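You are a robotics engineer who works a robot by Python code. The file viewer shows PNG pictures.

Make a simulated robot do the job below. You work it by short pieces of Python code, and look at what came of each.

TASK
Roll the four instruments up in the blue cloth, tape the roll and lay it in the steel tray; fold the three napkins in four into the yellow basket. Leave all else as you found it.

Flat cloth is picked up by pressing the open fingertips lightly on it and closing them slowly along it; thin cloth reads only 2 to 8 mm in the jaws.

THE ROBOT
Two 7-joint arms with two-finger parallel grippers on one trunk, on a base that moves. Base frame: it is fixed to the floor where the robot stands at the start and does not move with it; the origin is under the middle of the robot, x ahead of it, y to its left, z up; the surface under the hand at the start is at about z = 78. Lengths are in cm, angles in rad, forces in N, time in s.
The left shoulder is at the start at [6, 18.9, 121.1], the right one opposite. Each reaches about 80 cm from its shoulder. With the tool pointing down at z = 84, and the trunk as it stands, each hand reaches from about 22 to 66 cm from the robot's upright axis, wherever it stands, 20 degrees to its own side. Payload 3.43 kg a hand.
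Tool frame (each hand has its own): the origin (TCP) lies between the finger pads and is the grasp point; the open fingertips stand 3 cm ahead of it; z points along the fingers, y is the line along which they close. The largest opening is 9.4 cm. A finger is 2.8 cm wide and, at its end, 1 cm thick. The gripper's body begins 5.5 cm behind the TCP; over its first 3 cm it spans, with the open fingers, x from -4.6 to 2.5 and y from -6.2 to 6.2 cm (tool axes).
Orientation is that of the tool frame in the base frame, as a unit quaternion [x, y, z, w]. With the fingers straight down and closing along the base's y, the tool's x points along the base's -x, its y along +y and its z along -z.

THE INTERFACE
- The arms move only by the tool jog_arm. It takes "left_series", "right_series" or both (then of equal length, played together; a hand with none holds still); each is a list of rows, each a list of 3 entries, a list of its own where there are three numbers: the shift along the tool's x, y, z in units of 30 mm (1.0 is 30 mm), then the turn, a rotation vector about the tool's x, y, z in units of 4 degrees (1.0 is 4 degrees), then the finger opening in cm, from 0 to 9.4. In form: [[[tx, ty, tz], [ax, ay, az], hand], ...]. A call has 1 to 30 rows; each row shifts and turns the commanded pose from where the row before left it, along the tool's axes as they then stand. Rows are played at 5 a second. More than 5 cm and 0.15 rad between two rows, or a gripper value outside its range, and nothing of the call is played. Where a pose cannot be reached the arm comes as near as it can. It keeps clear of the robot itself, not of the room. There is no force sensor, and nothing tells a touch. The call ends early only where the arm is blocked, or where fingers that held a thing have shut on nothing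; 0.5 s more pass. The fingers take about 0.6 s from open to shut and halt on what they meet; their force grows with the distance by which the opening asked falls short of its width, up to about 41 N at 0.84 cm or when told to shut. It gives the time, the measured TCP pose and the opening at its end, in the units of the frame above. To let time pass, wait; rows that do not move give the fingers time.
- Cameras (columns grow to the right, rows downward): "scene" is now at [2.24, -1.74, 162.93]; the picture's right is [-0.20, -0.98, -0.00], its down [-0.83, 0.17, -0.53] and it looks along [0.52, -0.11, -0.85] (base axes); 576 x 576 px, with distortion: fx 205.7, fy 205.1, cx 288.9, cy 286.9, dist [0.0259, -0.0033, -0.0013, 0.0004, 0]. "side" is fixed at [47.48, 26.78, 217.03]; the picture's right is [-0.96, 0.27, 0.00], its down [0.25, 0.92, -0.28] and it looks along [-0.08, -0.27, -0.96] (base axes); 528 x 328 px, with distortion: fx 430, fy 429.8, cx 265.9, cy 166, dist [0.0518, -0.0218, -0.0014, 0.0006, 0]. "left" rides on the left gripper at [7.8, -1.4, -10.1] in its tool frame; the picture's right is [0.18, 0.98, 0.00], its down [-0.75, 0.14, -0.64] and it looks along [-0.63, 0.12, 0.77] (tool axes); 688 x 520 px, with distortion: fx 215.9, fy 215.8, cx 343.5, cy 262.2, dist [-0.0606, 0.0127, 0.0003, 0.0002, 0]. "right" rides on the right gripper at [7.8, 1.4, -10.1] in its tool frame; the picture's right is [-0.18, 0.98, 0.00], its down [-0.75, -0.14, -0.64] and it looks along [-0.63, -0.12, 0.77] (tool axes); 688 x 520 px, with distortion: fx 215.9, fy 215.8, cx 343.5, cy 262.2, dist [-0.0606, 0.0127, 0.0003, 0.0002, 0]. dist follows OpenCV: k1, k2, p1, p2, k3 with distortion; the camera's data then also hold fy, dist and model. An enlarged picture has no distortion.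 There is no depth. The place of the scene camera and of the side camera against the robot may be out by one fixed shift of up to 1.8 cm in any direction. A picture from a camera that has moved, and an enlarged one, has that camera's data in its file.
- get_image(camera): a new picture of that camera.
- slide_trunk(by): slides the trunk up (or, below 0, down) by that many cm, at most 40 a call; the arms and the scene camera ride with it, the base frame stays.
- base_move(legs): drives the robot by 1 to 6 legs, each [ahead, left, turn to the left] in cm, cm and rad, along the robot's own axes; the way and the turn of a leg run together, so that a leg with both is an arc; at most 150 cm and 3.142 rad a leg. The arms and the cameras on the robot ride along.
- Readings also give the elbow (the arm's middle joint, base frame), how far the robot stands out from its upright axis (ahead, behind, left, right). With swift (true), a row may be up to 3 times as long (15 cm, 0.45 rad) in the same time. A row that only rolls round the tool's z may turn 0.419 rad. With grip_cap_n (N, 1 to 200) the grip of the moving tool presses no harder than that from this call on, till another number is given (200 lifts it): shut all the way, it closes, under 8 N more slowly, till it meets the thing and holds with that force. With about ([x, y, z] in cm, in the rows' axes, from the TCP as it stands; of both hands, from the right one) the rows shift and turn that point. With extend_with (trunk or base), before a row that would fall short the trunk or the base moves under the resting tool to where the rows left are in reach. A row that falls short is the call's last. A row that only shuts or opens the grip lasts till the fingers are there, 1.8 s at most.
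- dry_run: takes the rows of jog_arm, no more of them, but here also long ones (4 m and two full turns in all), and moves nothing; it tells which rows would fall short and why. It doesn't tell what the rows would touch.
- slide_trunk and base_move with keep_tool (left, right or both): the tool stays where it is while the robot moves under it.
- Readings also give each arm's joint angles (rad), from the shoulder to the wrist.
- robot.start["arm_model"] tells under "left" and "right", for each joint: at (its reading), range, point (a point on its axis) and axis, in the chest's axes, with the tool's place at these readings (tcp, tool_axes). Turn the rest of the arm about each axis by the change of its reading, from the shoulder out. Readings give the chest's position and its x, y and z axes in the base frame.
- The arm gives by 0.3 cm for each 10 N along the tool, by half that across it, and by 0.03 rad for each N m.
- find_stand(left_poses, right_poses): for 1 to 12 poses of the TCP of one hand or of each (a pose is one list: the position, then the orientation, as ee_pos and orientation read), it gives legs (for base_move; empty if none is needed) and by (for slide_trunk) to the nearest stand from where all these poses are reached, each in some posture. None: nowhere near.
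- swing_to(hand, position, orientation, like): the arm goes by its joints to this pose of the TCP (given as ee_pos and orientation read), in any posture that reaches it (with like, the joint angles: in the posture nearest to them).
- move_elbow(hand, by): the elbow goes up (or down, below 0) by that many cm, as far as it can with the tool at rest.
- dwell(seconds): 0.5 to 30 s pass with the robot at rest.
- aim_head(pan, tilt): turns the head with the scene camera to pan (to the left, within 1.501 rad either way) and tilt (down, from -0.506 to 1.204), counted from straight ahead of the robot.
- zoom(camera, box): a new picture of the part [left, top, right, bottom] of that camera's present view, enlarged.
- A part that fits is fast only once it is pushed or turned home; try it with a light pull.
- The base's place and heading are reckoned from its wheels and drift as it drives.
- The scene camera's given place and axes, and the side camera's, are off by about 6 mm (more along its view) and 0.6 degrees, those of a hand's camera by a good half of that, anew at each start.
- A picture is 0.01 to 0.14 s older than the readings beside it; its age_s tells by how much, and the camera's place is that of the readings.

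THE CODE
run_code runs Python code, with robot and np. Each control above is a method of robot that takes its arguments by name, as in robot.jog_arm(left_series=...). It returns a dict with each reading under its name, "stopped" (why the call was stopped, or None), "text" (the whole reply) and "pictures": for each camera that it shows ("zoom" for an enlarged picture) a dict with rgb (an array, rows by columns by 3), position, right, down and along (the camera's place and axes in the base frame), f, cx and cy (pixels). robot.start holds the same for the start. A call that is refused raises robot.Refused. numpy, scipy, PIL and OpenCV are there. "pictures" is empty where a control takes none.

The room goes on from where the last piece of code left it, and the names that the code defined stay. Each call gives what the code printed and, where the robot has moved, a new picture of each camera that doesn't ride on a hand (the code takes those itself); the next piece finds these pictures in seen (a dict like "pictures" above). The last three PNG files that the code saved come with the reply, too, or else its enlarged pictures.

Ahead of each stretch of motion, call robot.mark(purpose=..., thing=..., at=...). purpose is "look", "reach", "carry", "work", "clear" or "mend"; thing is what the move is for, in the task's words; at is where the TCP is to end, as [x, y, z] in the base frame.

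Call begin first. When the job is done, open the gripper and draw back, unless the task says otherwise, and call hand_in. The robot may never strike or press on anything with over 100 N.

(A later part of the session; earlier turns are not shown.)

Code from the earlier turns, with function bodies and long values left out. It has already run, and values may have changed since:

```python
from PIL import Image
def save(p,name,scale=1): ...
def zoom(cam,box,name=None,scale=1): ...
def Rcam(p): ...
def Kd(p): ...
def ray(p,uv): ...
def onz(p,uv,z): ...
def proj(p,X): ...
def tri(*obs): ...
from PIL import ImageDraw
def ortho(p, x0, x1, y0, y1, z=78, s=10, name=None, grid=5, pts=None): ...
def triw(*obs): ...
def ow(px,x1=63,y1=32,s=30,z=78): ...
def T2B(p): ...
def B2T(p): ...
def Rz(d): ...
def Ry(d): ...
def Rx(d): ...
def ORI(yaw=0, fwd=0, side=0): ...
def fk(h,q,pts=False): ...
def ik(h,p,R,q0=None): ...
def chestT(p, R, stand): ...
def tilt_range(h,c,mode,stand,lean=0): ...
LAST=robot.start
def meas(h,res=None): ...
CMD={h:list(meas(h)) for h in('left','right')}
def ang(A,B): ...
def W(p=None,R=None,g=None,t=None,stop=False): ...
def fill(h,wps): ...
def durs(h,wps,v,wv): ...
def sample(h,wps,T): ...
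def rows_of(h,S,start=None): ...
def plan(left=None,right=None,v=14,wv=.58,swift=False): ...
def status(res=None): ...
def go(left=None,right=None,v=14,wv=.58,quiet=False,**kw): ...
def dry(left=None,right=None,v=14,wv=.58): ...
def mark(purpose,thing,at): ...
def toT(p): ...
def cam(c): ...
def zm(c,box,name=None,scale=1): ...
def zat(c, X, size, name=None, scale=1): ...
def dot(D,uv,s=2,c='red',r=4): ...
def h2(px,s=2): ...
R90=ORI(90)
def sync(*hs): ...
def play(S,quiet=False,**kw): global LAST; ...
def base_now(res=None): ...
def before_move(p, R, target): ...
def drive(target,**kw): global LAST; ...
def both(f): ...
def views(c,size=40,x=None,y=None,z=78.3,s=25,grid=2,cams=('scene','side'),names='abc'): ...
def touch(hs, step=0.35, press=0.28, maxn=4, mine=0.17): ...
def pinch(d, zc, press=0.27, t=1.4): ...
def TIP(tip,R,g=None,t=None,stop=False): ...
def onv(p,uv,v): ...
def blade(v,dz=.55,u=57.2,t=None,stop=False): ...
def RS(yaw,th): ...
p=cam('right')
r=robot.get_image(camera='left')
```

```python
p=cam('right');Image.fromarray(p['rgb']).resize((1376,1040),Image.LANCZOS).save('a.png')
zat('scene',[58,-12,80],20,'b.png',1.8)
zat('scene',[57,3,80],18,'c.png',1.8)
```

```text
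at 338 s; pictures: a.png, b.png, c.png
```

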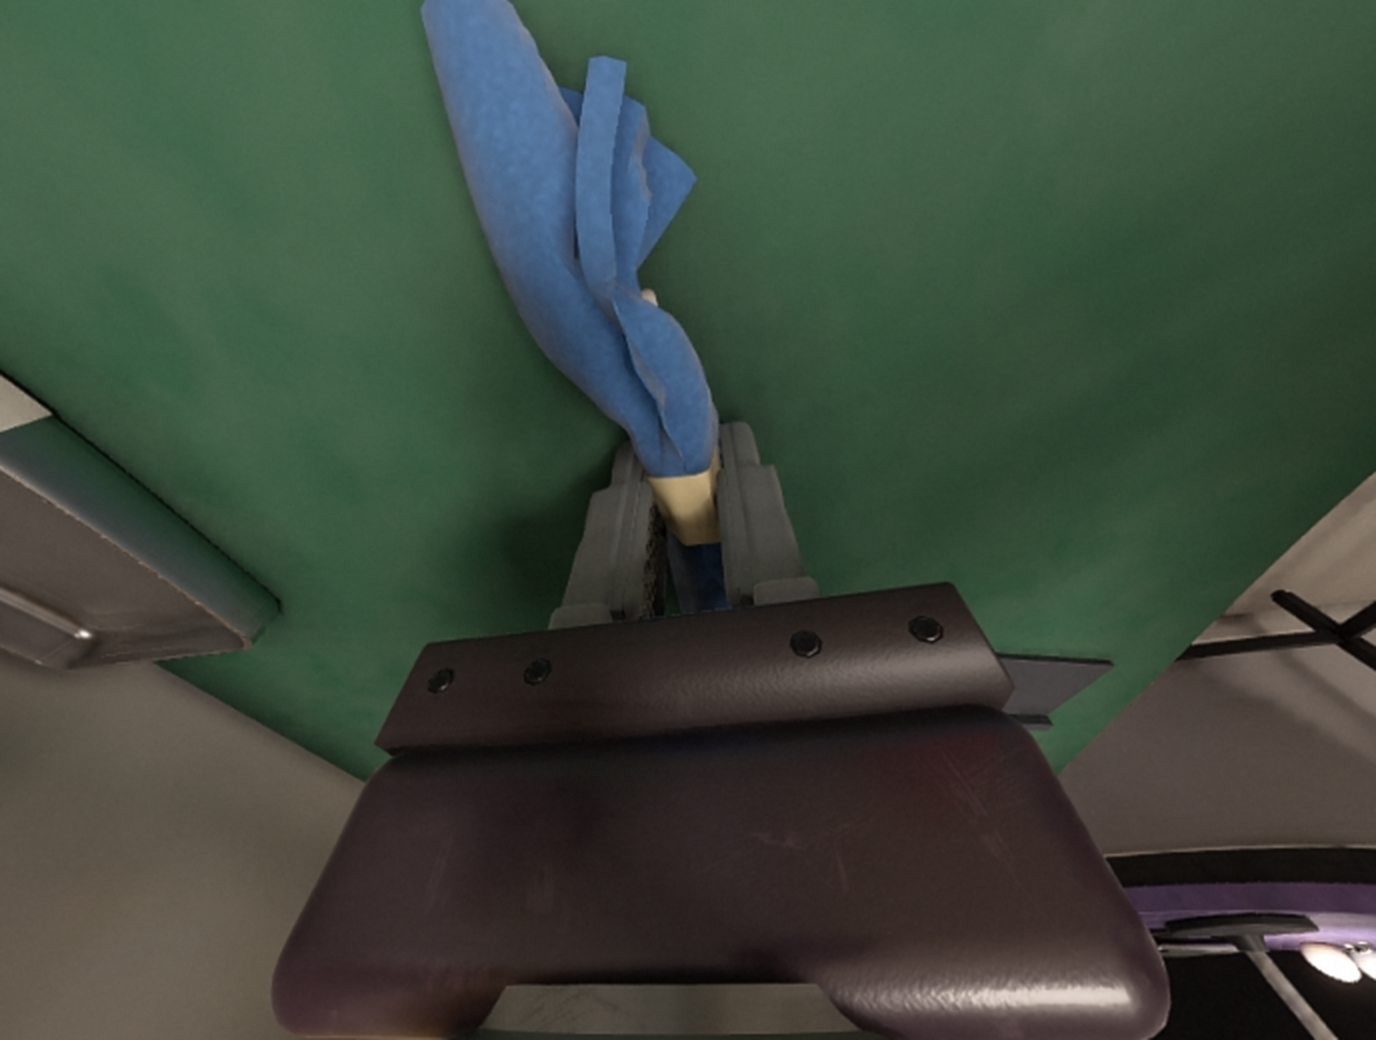

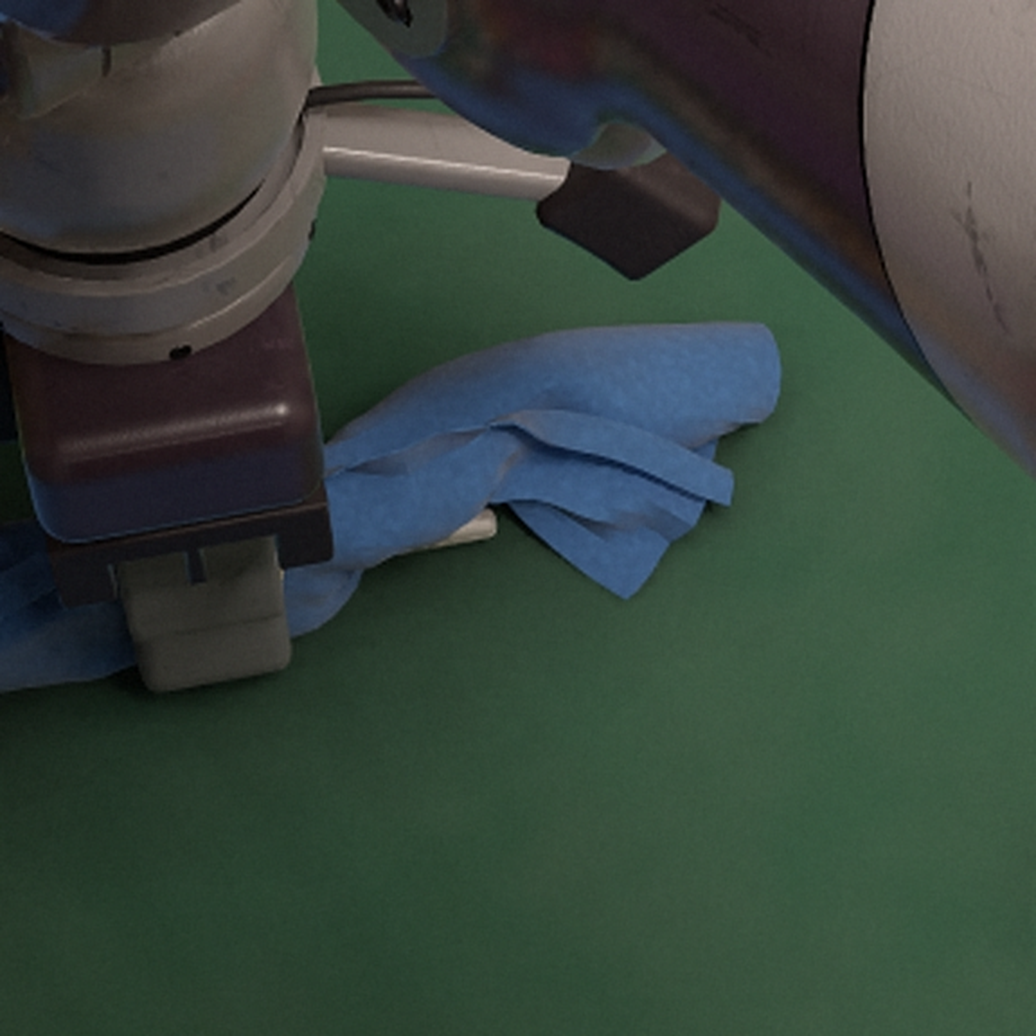

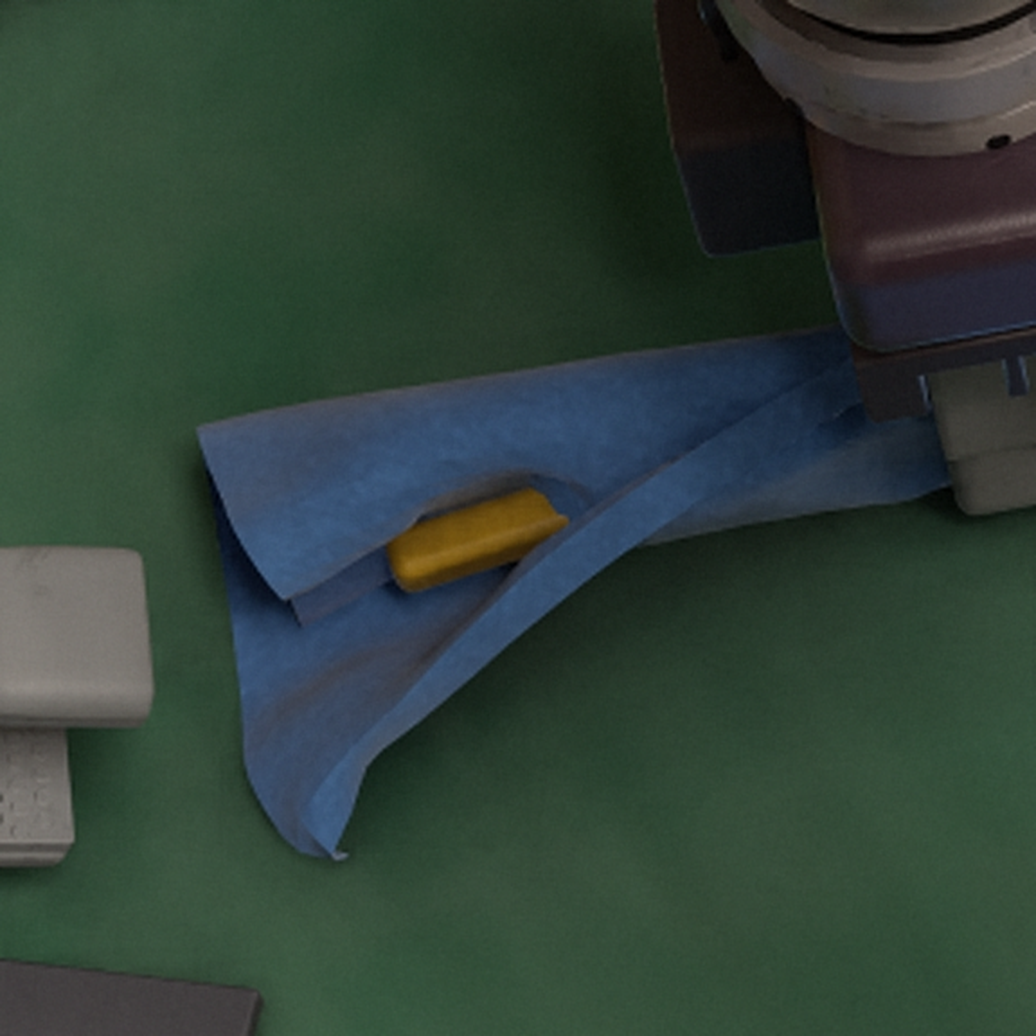

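```python
import os,glob
fs=sorted(glob.glob('*.png'),key=os.path.getmtime);print(os.getcwd(),len(fs));print(fs[:400])
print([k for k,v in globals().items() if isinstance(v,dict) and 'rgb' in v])
```

```text
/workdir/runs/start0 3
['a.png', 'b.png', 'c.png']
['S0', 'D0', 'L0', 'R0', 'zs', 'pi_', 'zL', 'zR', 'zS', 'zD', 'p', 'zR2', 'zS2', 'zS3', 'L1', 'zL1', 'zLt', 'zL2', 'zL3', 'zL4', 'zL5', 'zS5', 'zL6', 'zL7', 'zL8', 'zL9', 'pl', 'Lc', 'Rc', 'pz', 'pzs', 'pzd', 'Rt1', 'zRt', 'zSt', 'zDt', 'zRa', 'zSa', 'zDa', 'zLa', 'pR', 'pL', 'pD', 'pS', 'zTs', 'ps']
at 338 s; pictures: none, as the robot has not moved
```

```python
names=['zs','pi_','zL','zR','zS','zD','zR2','zS2','zS3','zL1','zLt','zL2','zL3','zL4','zL5','zS5','zL6','zL7','zL8','zL9']
M=Image.new('RGB',(5*360,4*360))
for i,n in enumerate(names):
    im=Image.fromarray(globals()[n]['rgb']);im.thumbnail((360,360));M.paste(im,((i%5)*360,(i//5)*360));ImageDraw.Draw(M).text(((i%5)*360+3,(i//5)*360+3),n,fill=(255,255,0))
M.save('a.png')
```

```text
at 338 s; pictures: a.png
```

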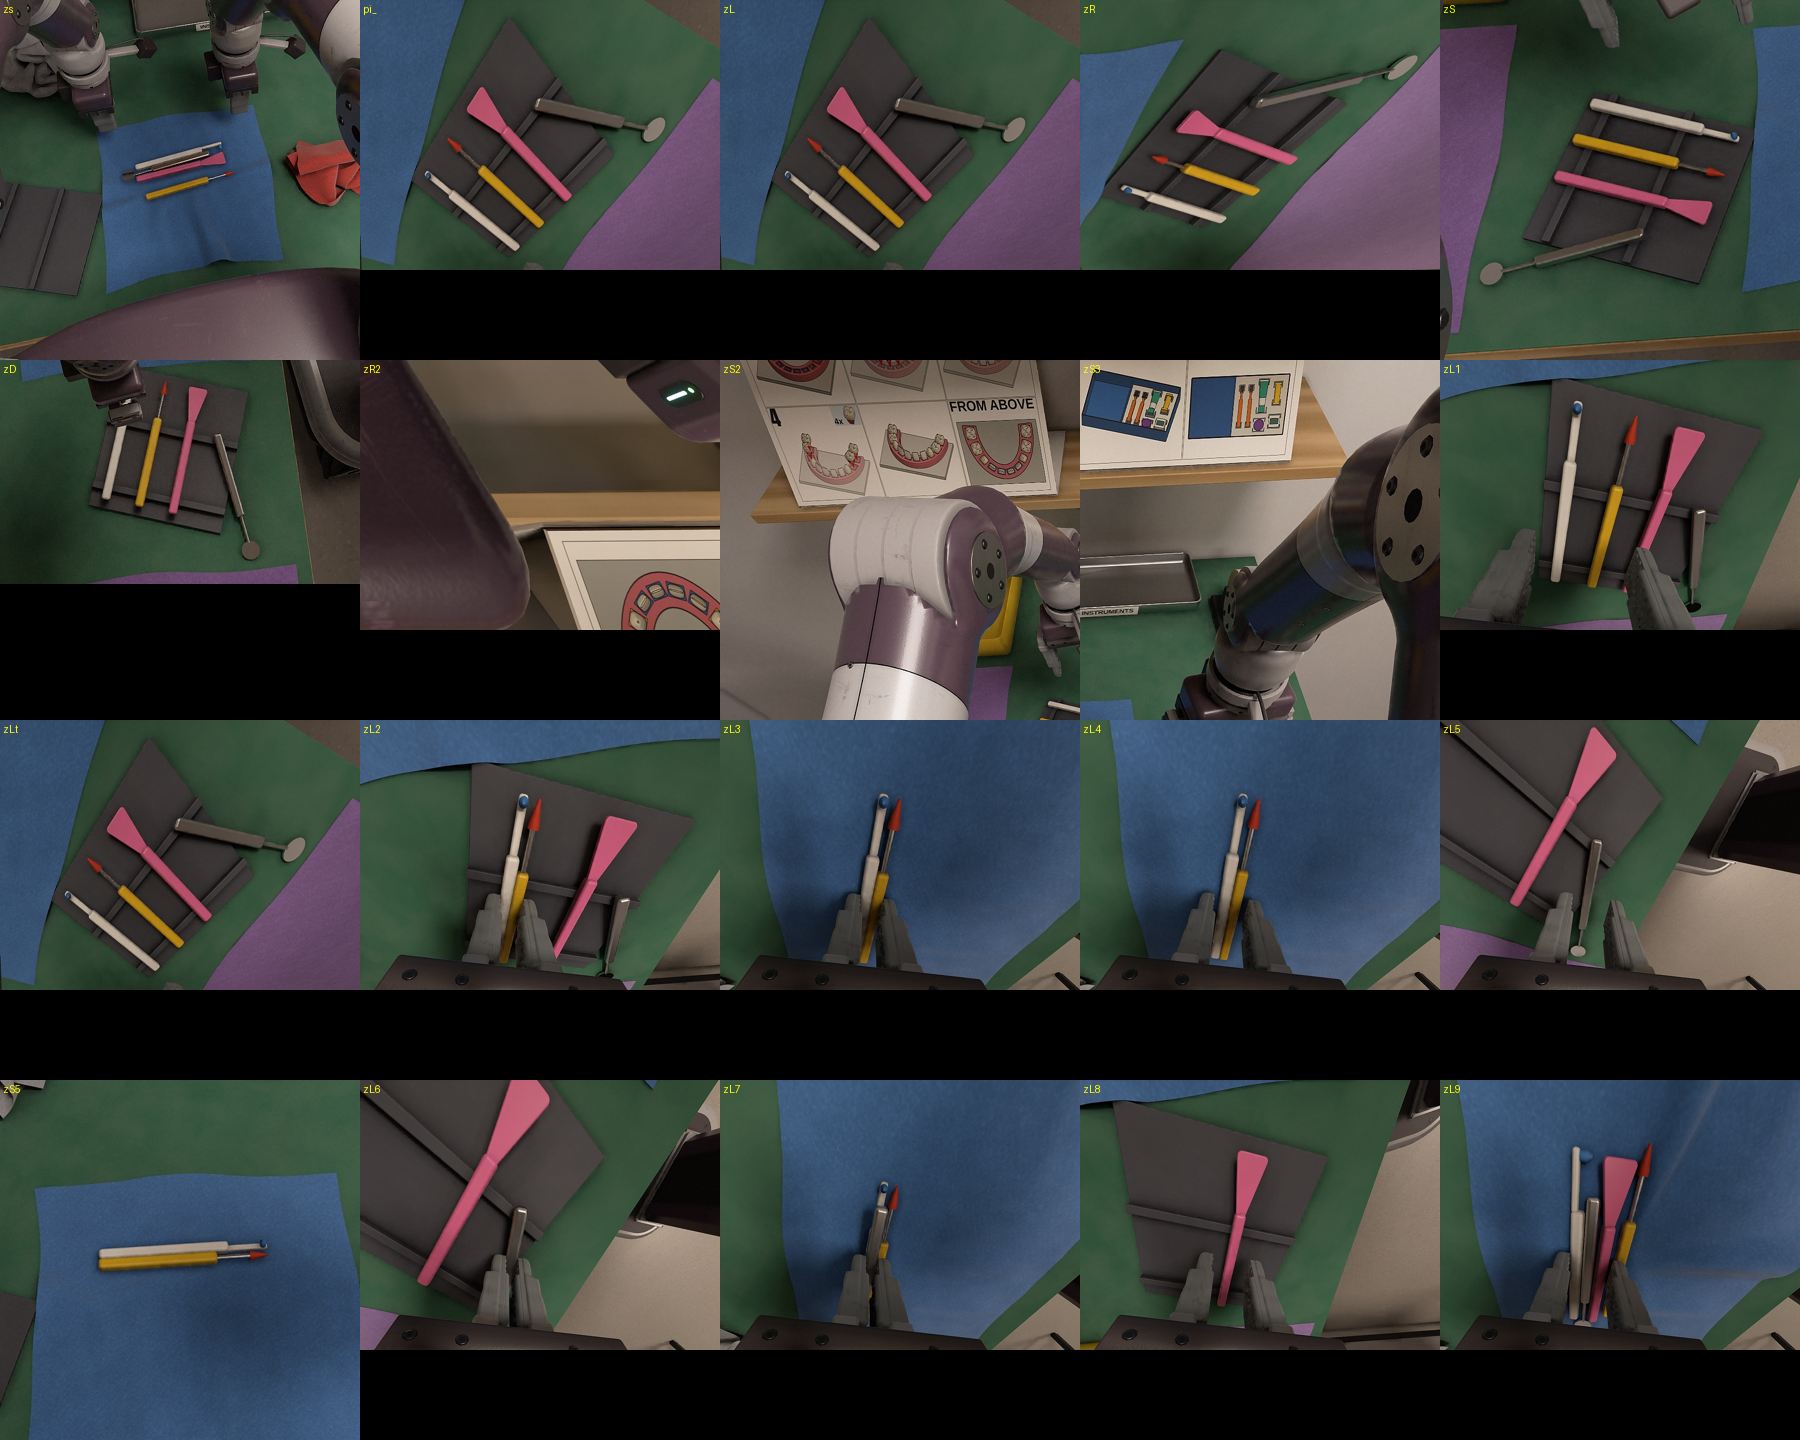

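```python
LAST=robot.dwell(seconds=0.5);status()
zm('right',[270,90,390,210],'a.png',1.4)
zm('left',[255,130,355,230],'b.png',1.4)
zat('scene',[57,-9,79],11,'c.png',1.6)
```

```text
l p [53.67 13.17 83.12] err [-0.03 -0.06 -0.02] aerr 0.000 g 4.06 q [ 0.42  1.39  0.33  1.17 -2.09 -1.2   1.81] elb [ 44.  27. 118.]
r p [58.79 -5.06 82.38] err [ 0.15 -0.06  0.02] aerr 0.013 g 2.34 q [-0.4   1.06  0.56  0.99  0.    0.53 -1.17] elb [ 43. -12. 125.]
t 338.9 stopped None base [9.28, -6.06, -0.132] chest [9.66, -5.7, 121.12]
at 340 s; pictures: scene, side, a.png, b.png, c.png
```

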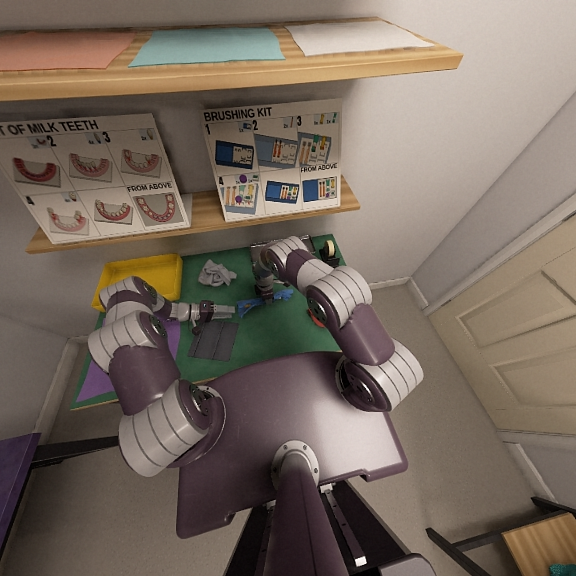

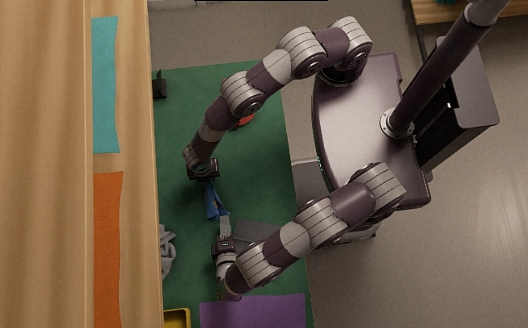

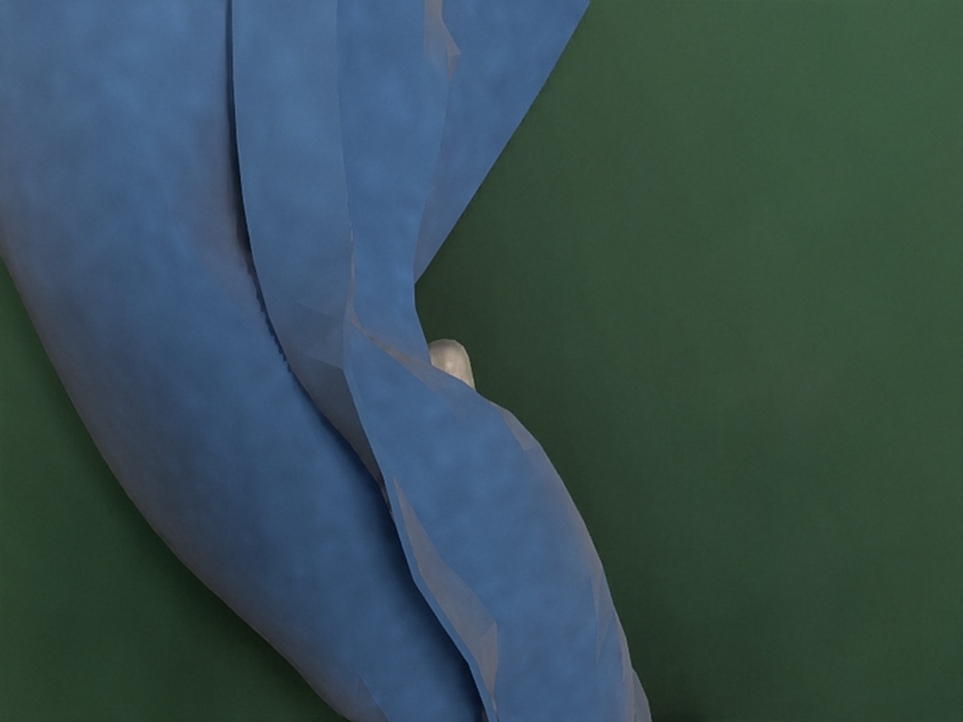

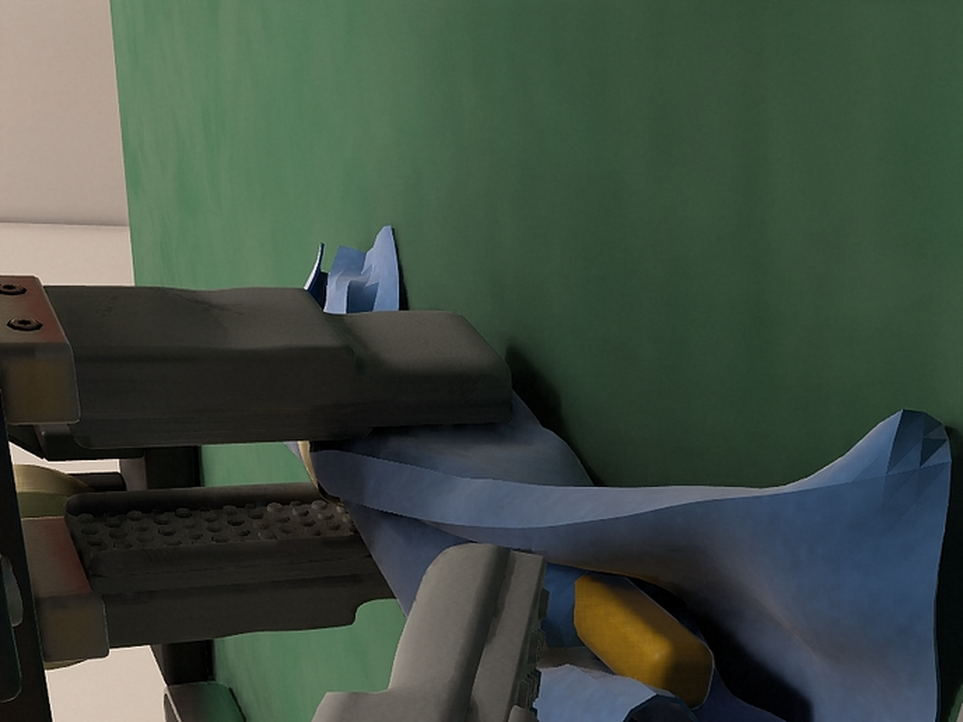

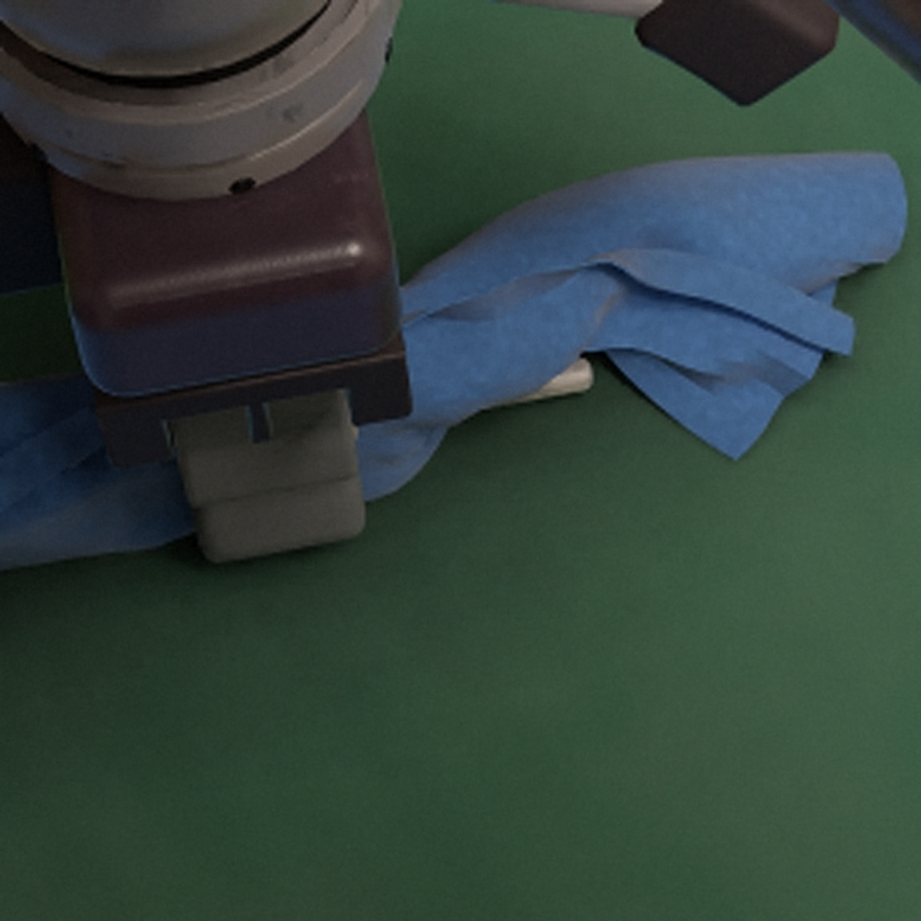

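```python
zs1=zat('scene',[57,3,80],18,'a.png',1.5)
zl1=zm('left',[285,165,395,285],'b.png',1.3)
print(zs1['rgb'].shape,zl1['rgb'].shape)
```

```text
(576, 576, 3) (516, 688, 3)
at 341 s; pictures: a.png, b.png
```

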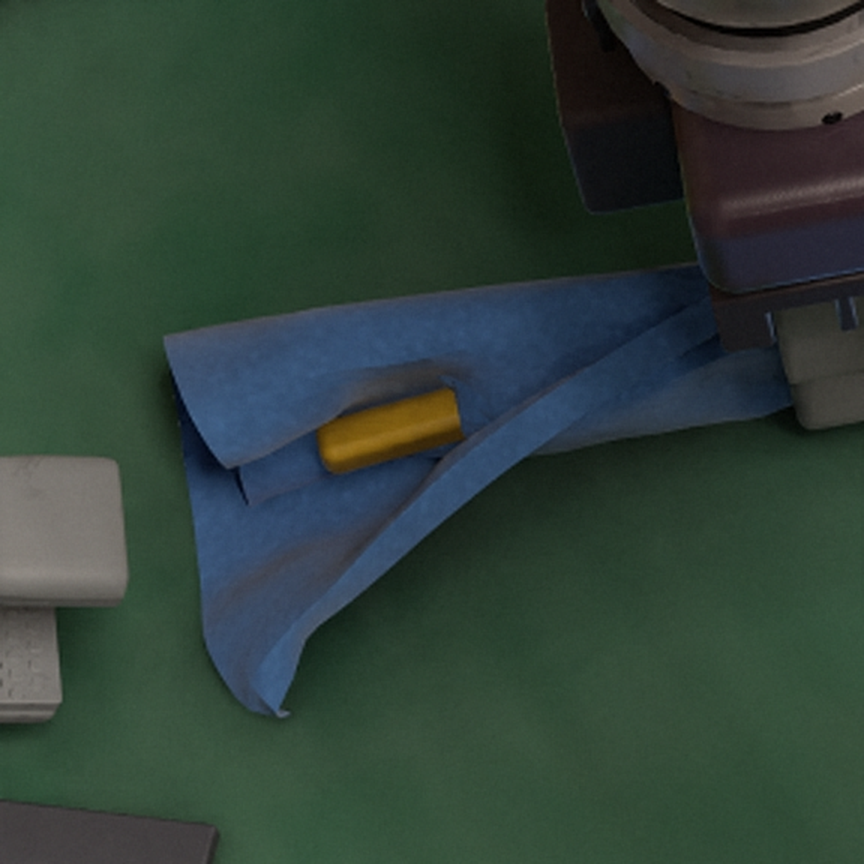

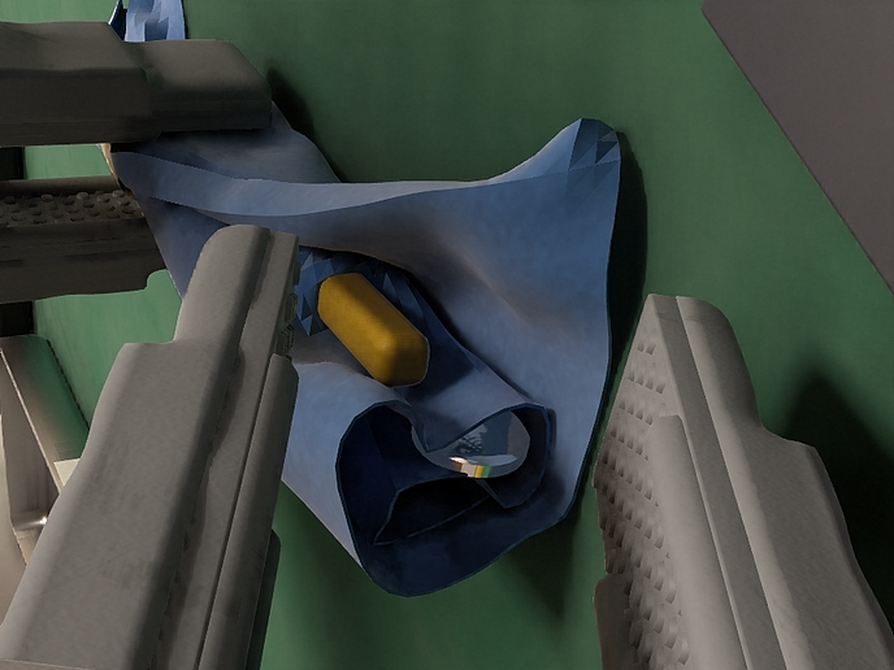

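```python
for n,a,b in[('yellow end',(326,450),(408,360)),('mouth far top',(166,338),(365,570)),('mouth near top',(232,467),(385,403)),('inner near',(248,502),(535,408)),('corner',(283,712),(612,130)),('yellow root',(455,410),(335,290))]:
    print(n,tri((zs1,h2(a,1.5)),(zl1,h2(b,1.3))))
```

```text
yellow end (array([57.22,  5.43, 79.64]), array([0.02, 0.02]))
mouth far top (array([59.5 ,  8.2 , 81.41]), array([0.04, 0.04]))
mouth near top (array([56.62,  7.22, 80.97]), array([0.09, 0.09]))
inner near (array([57.17,  7.37, 78.06]), array([0.02, 0.02]))
corner (array([52.29,  7.07, 77.8 ]), array([0.07, 0.07]))
yellow root (array([57.41,  2.65, 79.9 ]), array([0.08, 0.08]))
at 341 s; pictures: none, as the robot has not moved
```

```python
w1=[blade(11,1.4,50.3),blade(4.2,1.15,49.4),blade(3.5,1.05,52),blade(3.5,2.0,53.7),blade(3.5,3.3,55.3),blade(3.6,3.5,58.2),blade(6,3.4,58.5,t=.6),blade(8.3,3.1,58.6,t=.6)]
r_=dry(left=w1)
assert 'every row' in r_['text']
mark('mend','flap of the blue cloth roll',[58.6,9.5,85])
go(left=w1)
p=cam('left');Image.fromarray(p['rgb']).resize((1376,1040),Image.LANCZOS).save('a.png')
zat('scene',[57,-3,80],42,'b.png',1.6)
```

```text
19 rows; every row is in reach
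l p [58.53  9.43 84.92] err [-0.07 -0.11 -0.02] aerr 0.005 g 4.06 q [ 0.3   1.41  0.26  1.1  -2.02 -1.22  1.95] elb [ 46.  24. 119.]
r p [58.79 -5.02 82.35] err [ 0.14 -0.02 -0.01] aerr 0.012 g 2.28 q [-0.4   1.06  0.56  0.99  0.    0.53 -1.16] elb [ 43. -12. 125.]
t 346.0 stopped None base [9.28, -6.06, -0.132] chest [9.67, -5.72, 121.12]
at 347 s; pictures: scene, side, a.png, b.png
```

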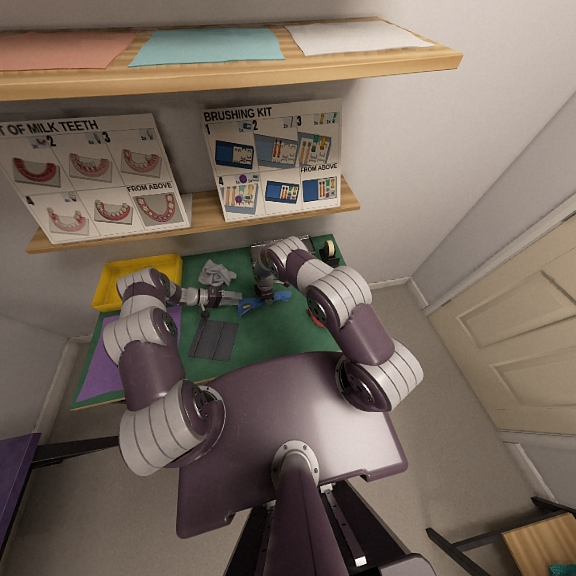

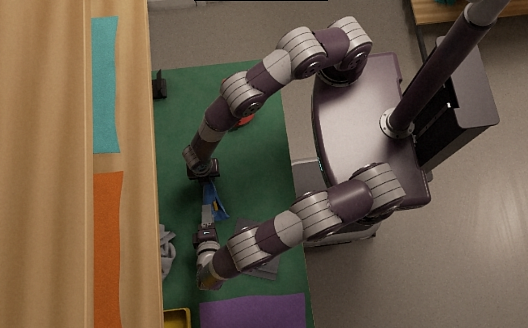

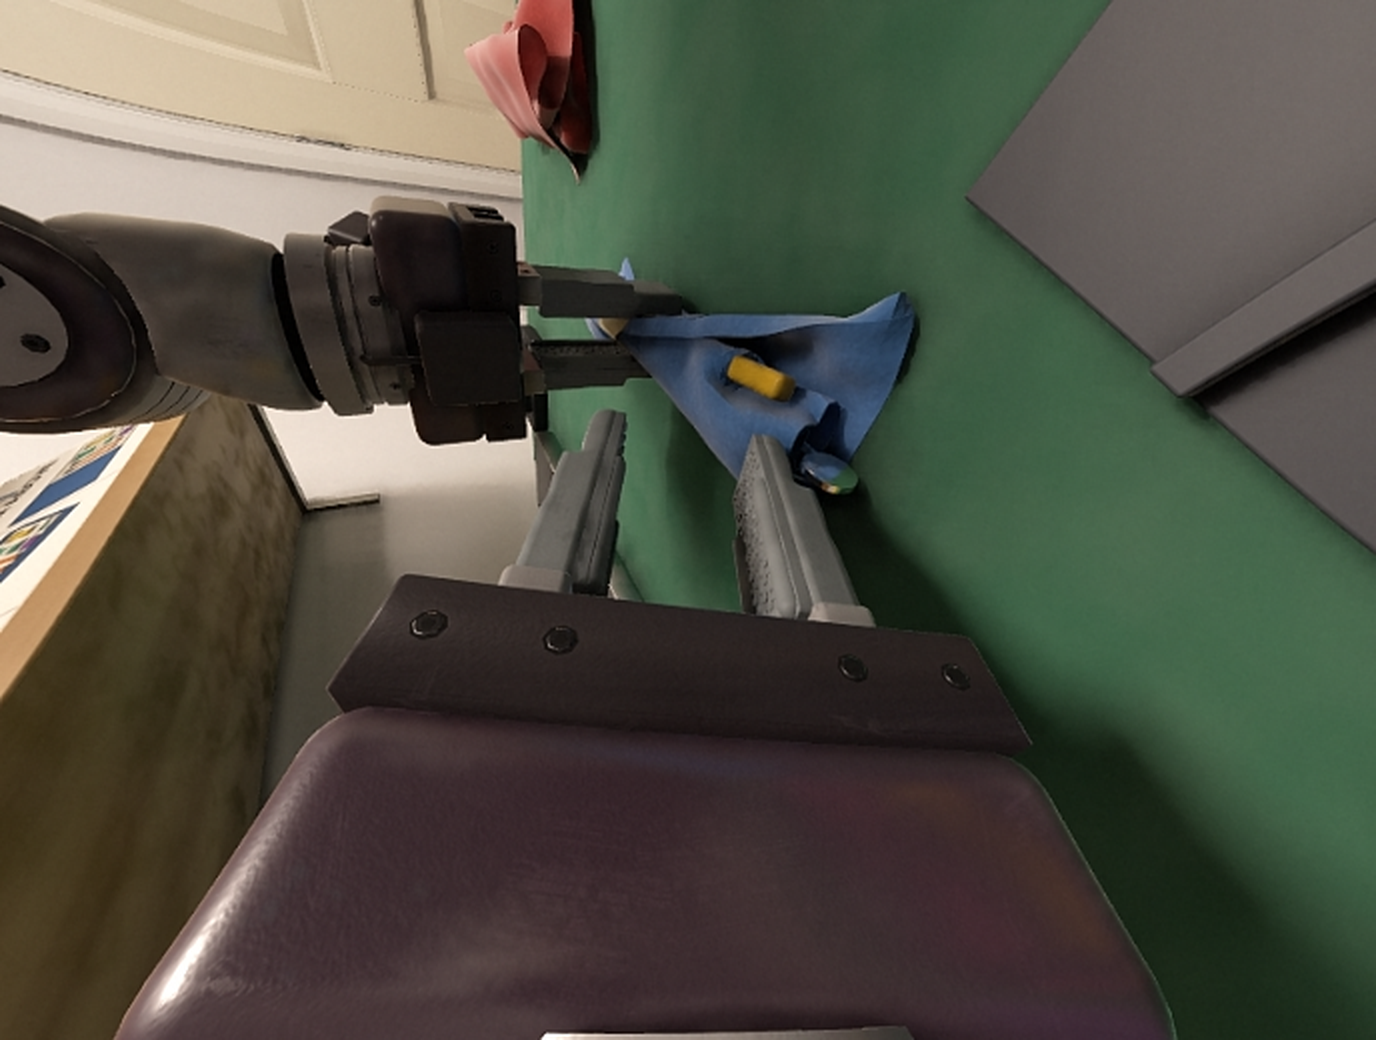

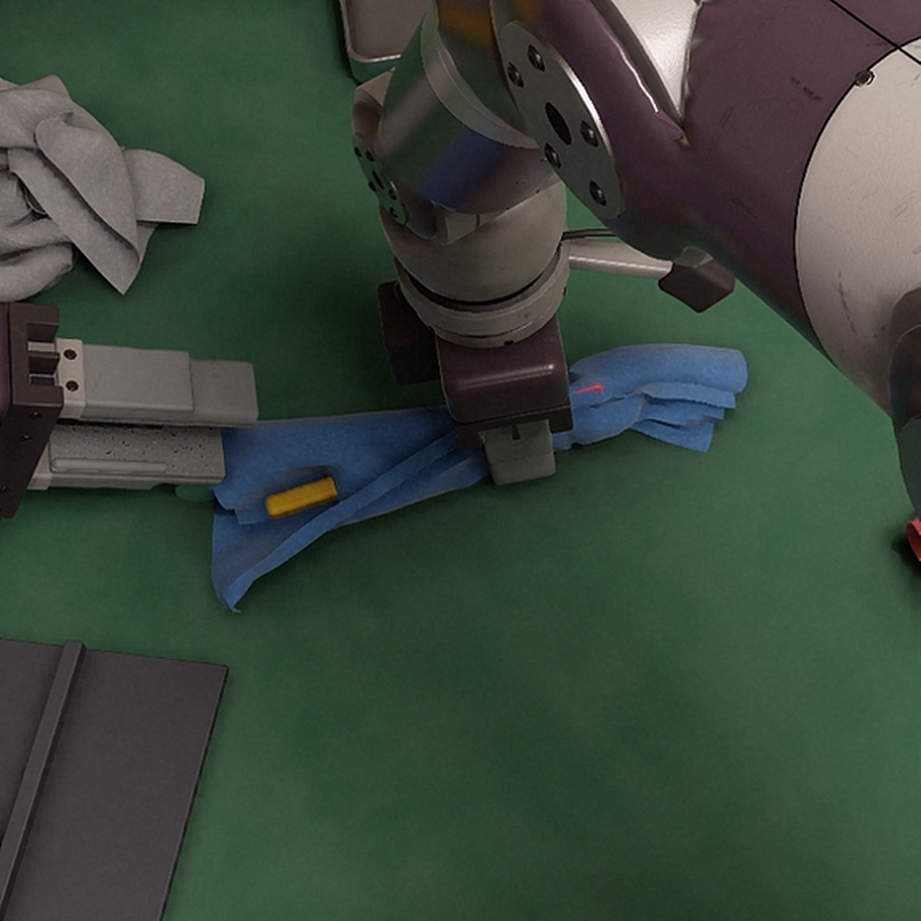

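```python
mark('mend','taped roll',[57,-6,92])
wr=[W(None,None,3.8,t=.8),W([58.7,-5.0,86],R90,4.0,t=.8),W([56,-7,93],R90,4.0)]
wl=[W(t=.8),blade(10,4.5,58.6,t=.8),blade(13,5,58)]
r_=dry(left=wl,right=wr);assert 'every row' in r_['text']
go(left=wl,right=wr)
p=cam('left');Image.fromarray(p['rgb']).resize((1376,1040),Image.LANCZOS).save('a.png')
p=cam('right');Image.fromarray(p['rgb']).resize((1376,1040),Image.LANCZOS).save('b.png')
zat('scene',[57,-3,80],42,'c.png',1.6)
```

```text
11 rows; every row is in reach
l p [57.99 14.1  86.89] err [-0.01 -0.14  0.05] aerr 0.004 g 4.06 q [ 0.4   1.37  0.25  1.11 -2.12 -1.27  1.96] elb [ 45.  27. 120.]
r p [56.27 -6.99 93.01] err [0.27 0.01 0.01] aerr 0.011 g 4.12 q [-0.38  0.66  0.63  1.29 -0.    0.56 -1.18] elb [ 40. -13. 135.]
t 350.0 stopped None base [9.28, -6.06, -0.132] chest [9.65, -5.71, 121.12]
at 350 s; pictures: scene, side, a.png, b.png, c.png
```

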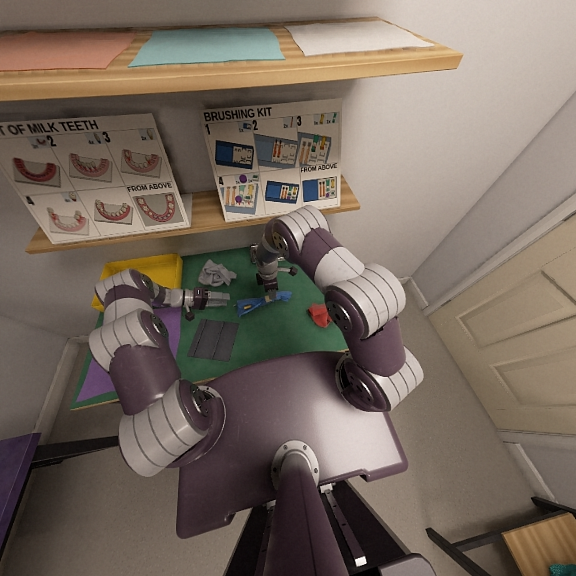

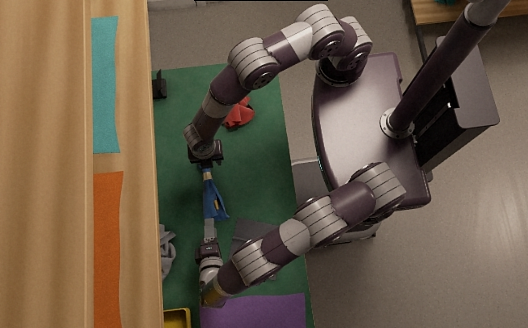

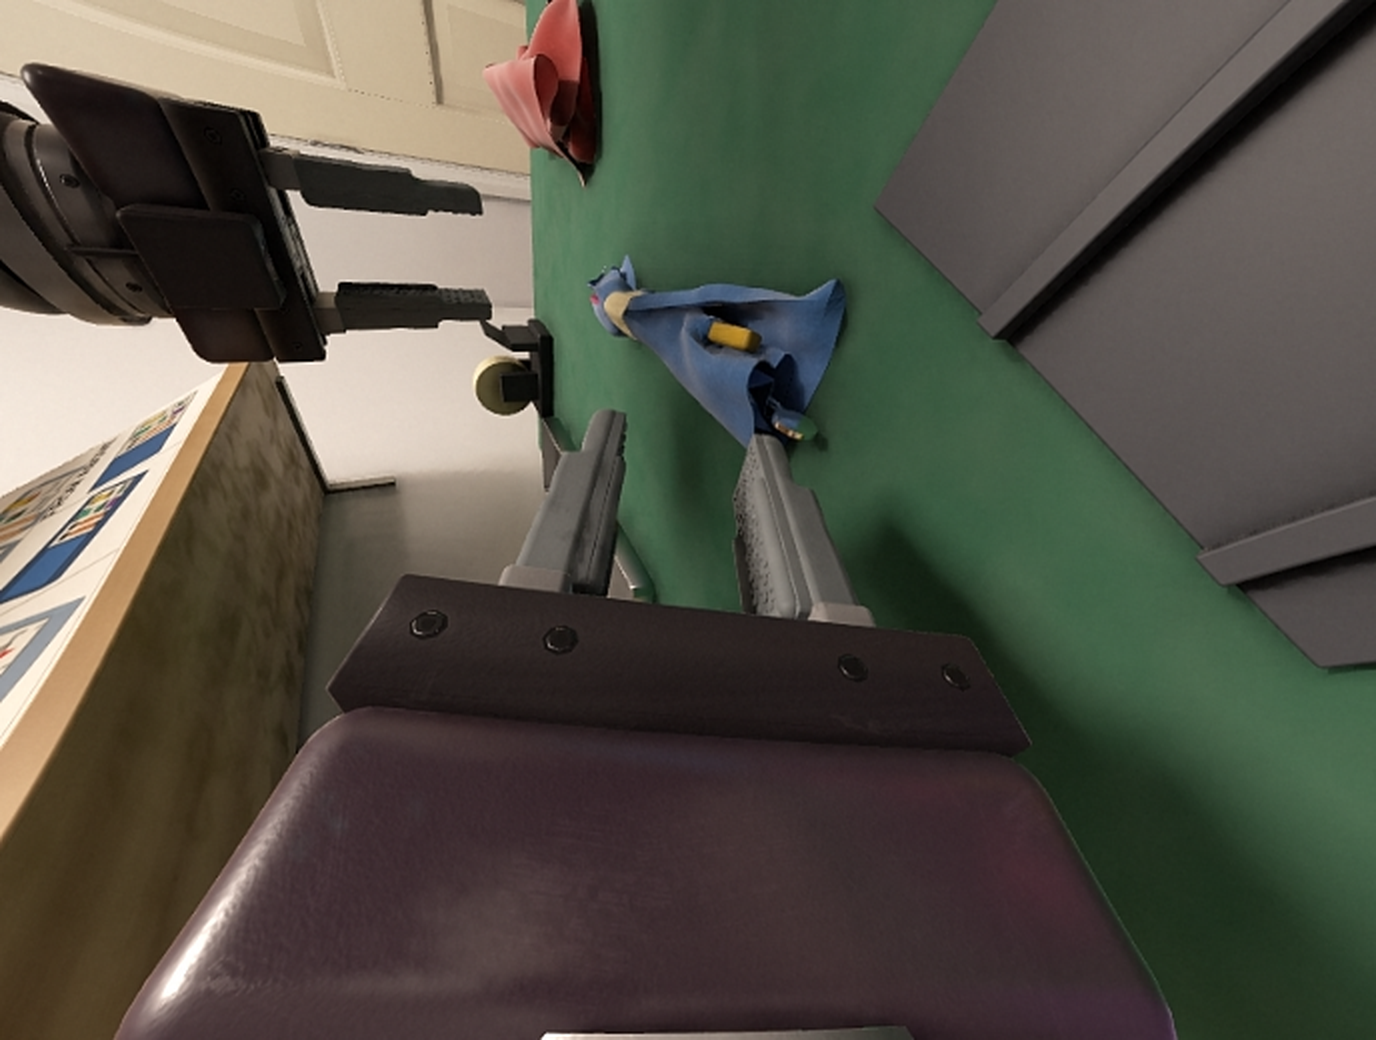

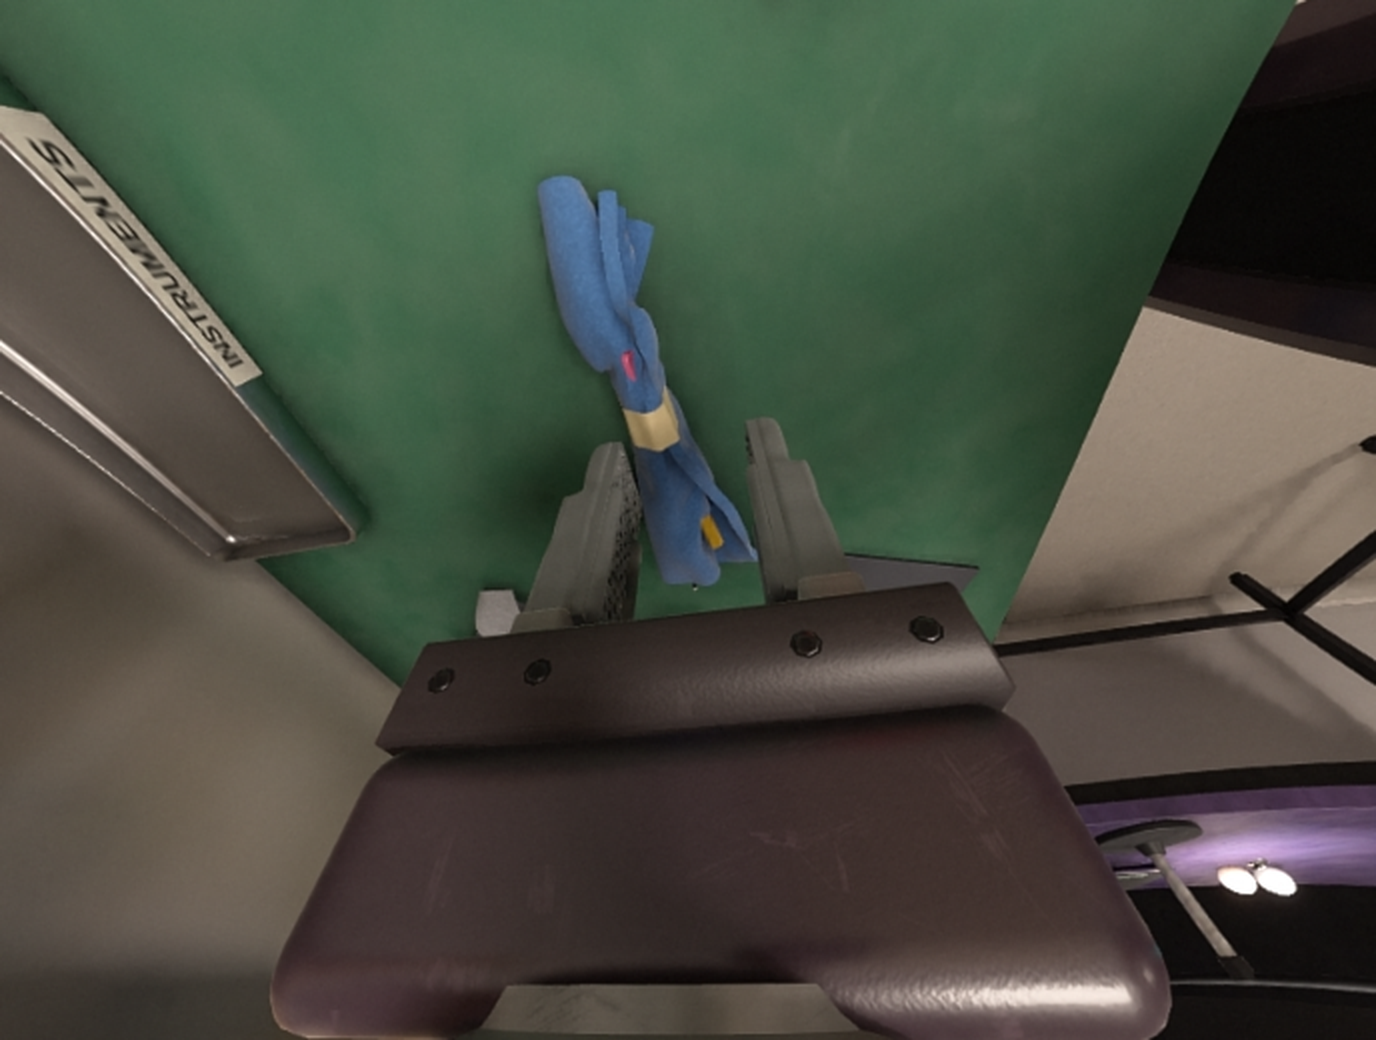

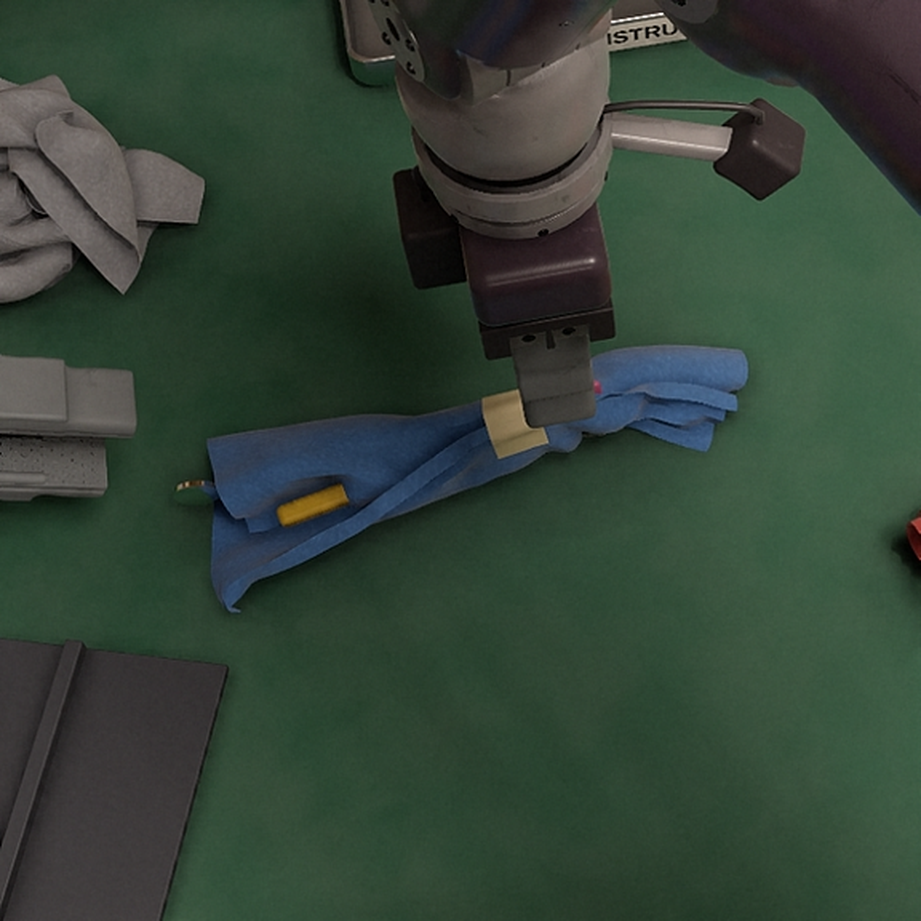

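```python
zr1=zm('right',[250,75,370,245],'a.png',1.7)
zl1=zm('left',[285,115,435,235],'b.png',1.7)
zr2=zm('right',[290,190,400,305],'c.png',1.5)
```

```text
at 350 s; pictures: a.png, b.png, c.png
```

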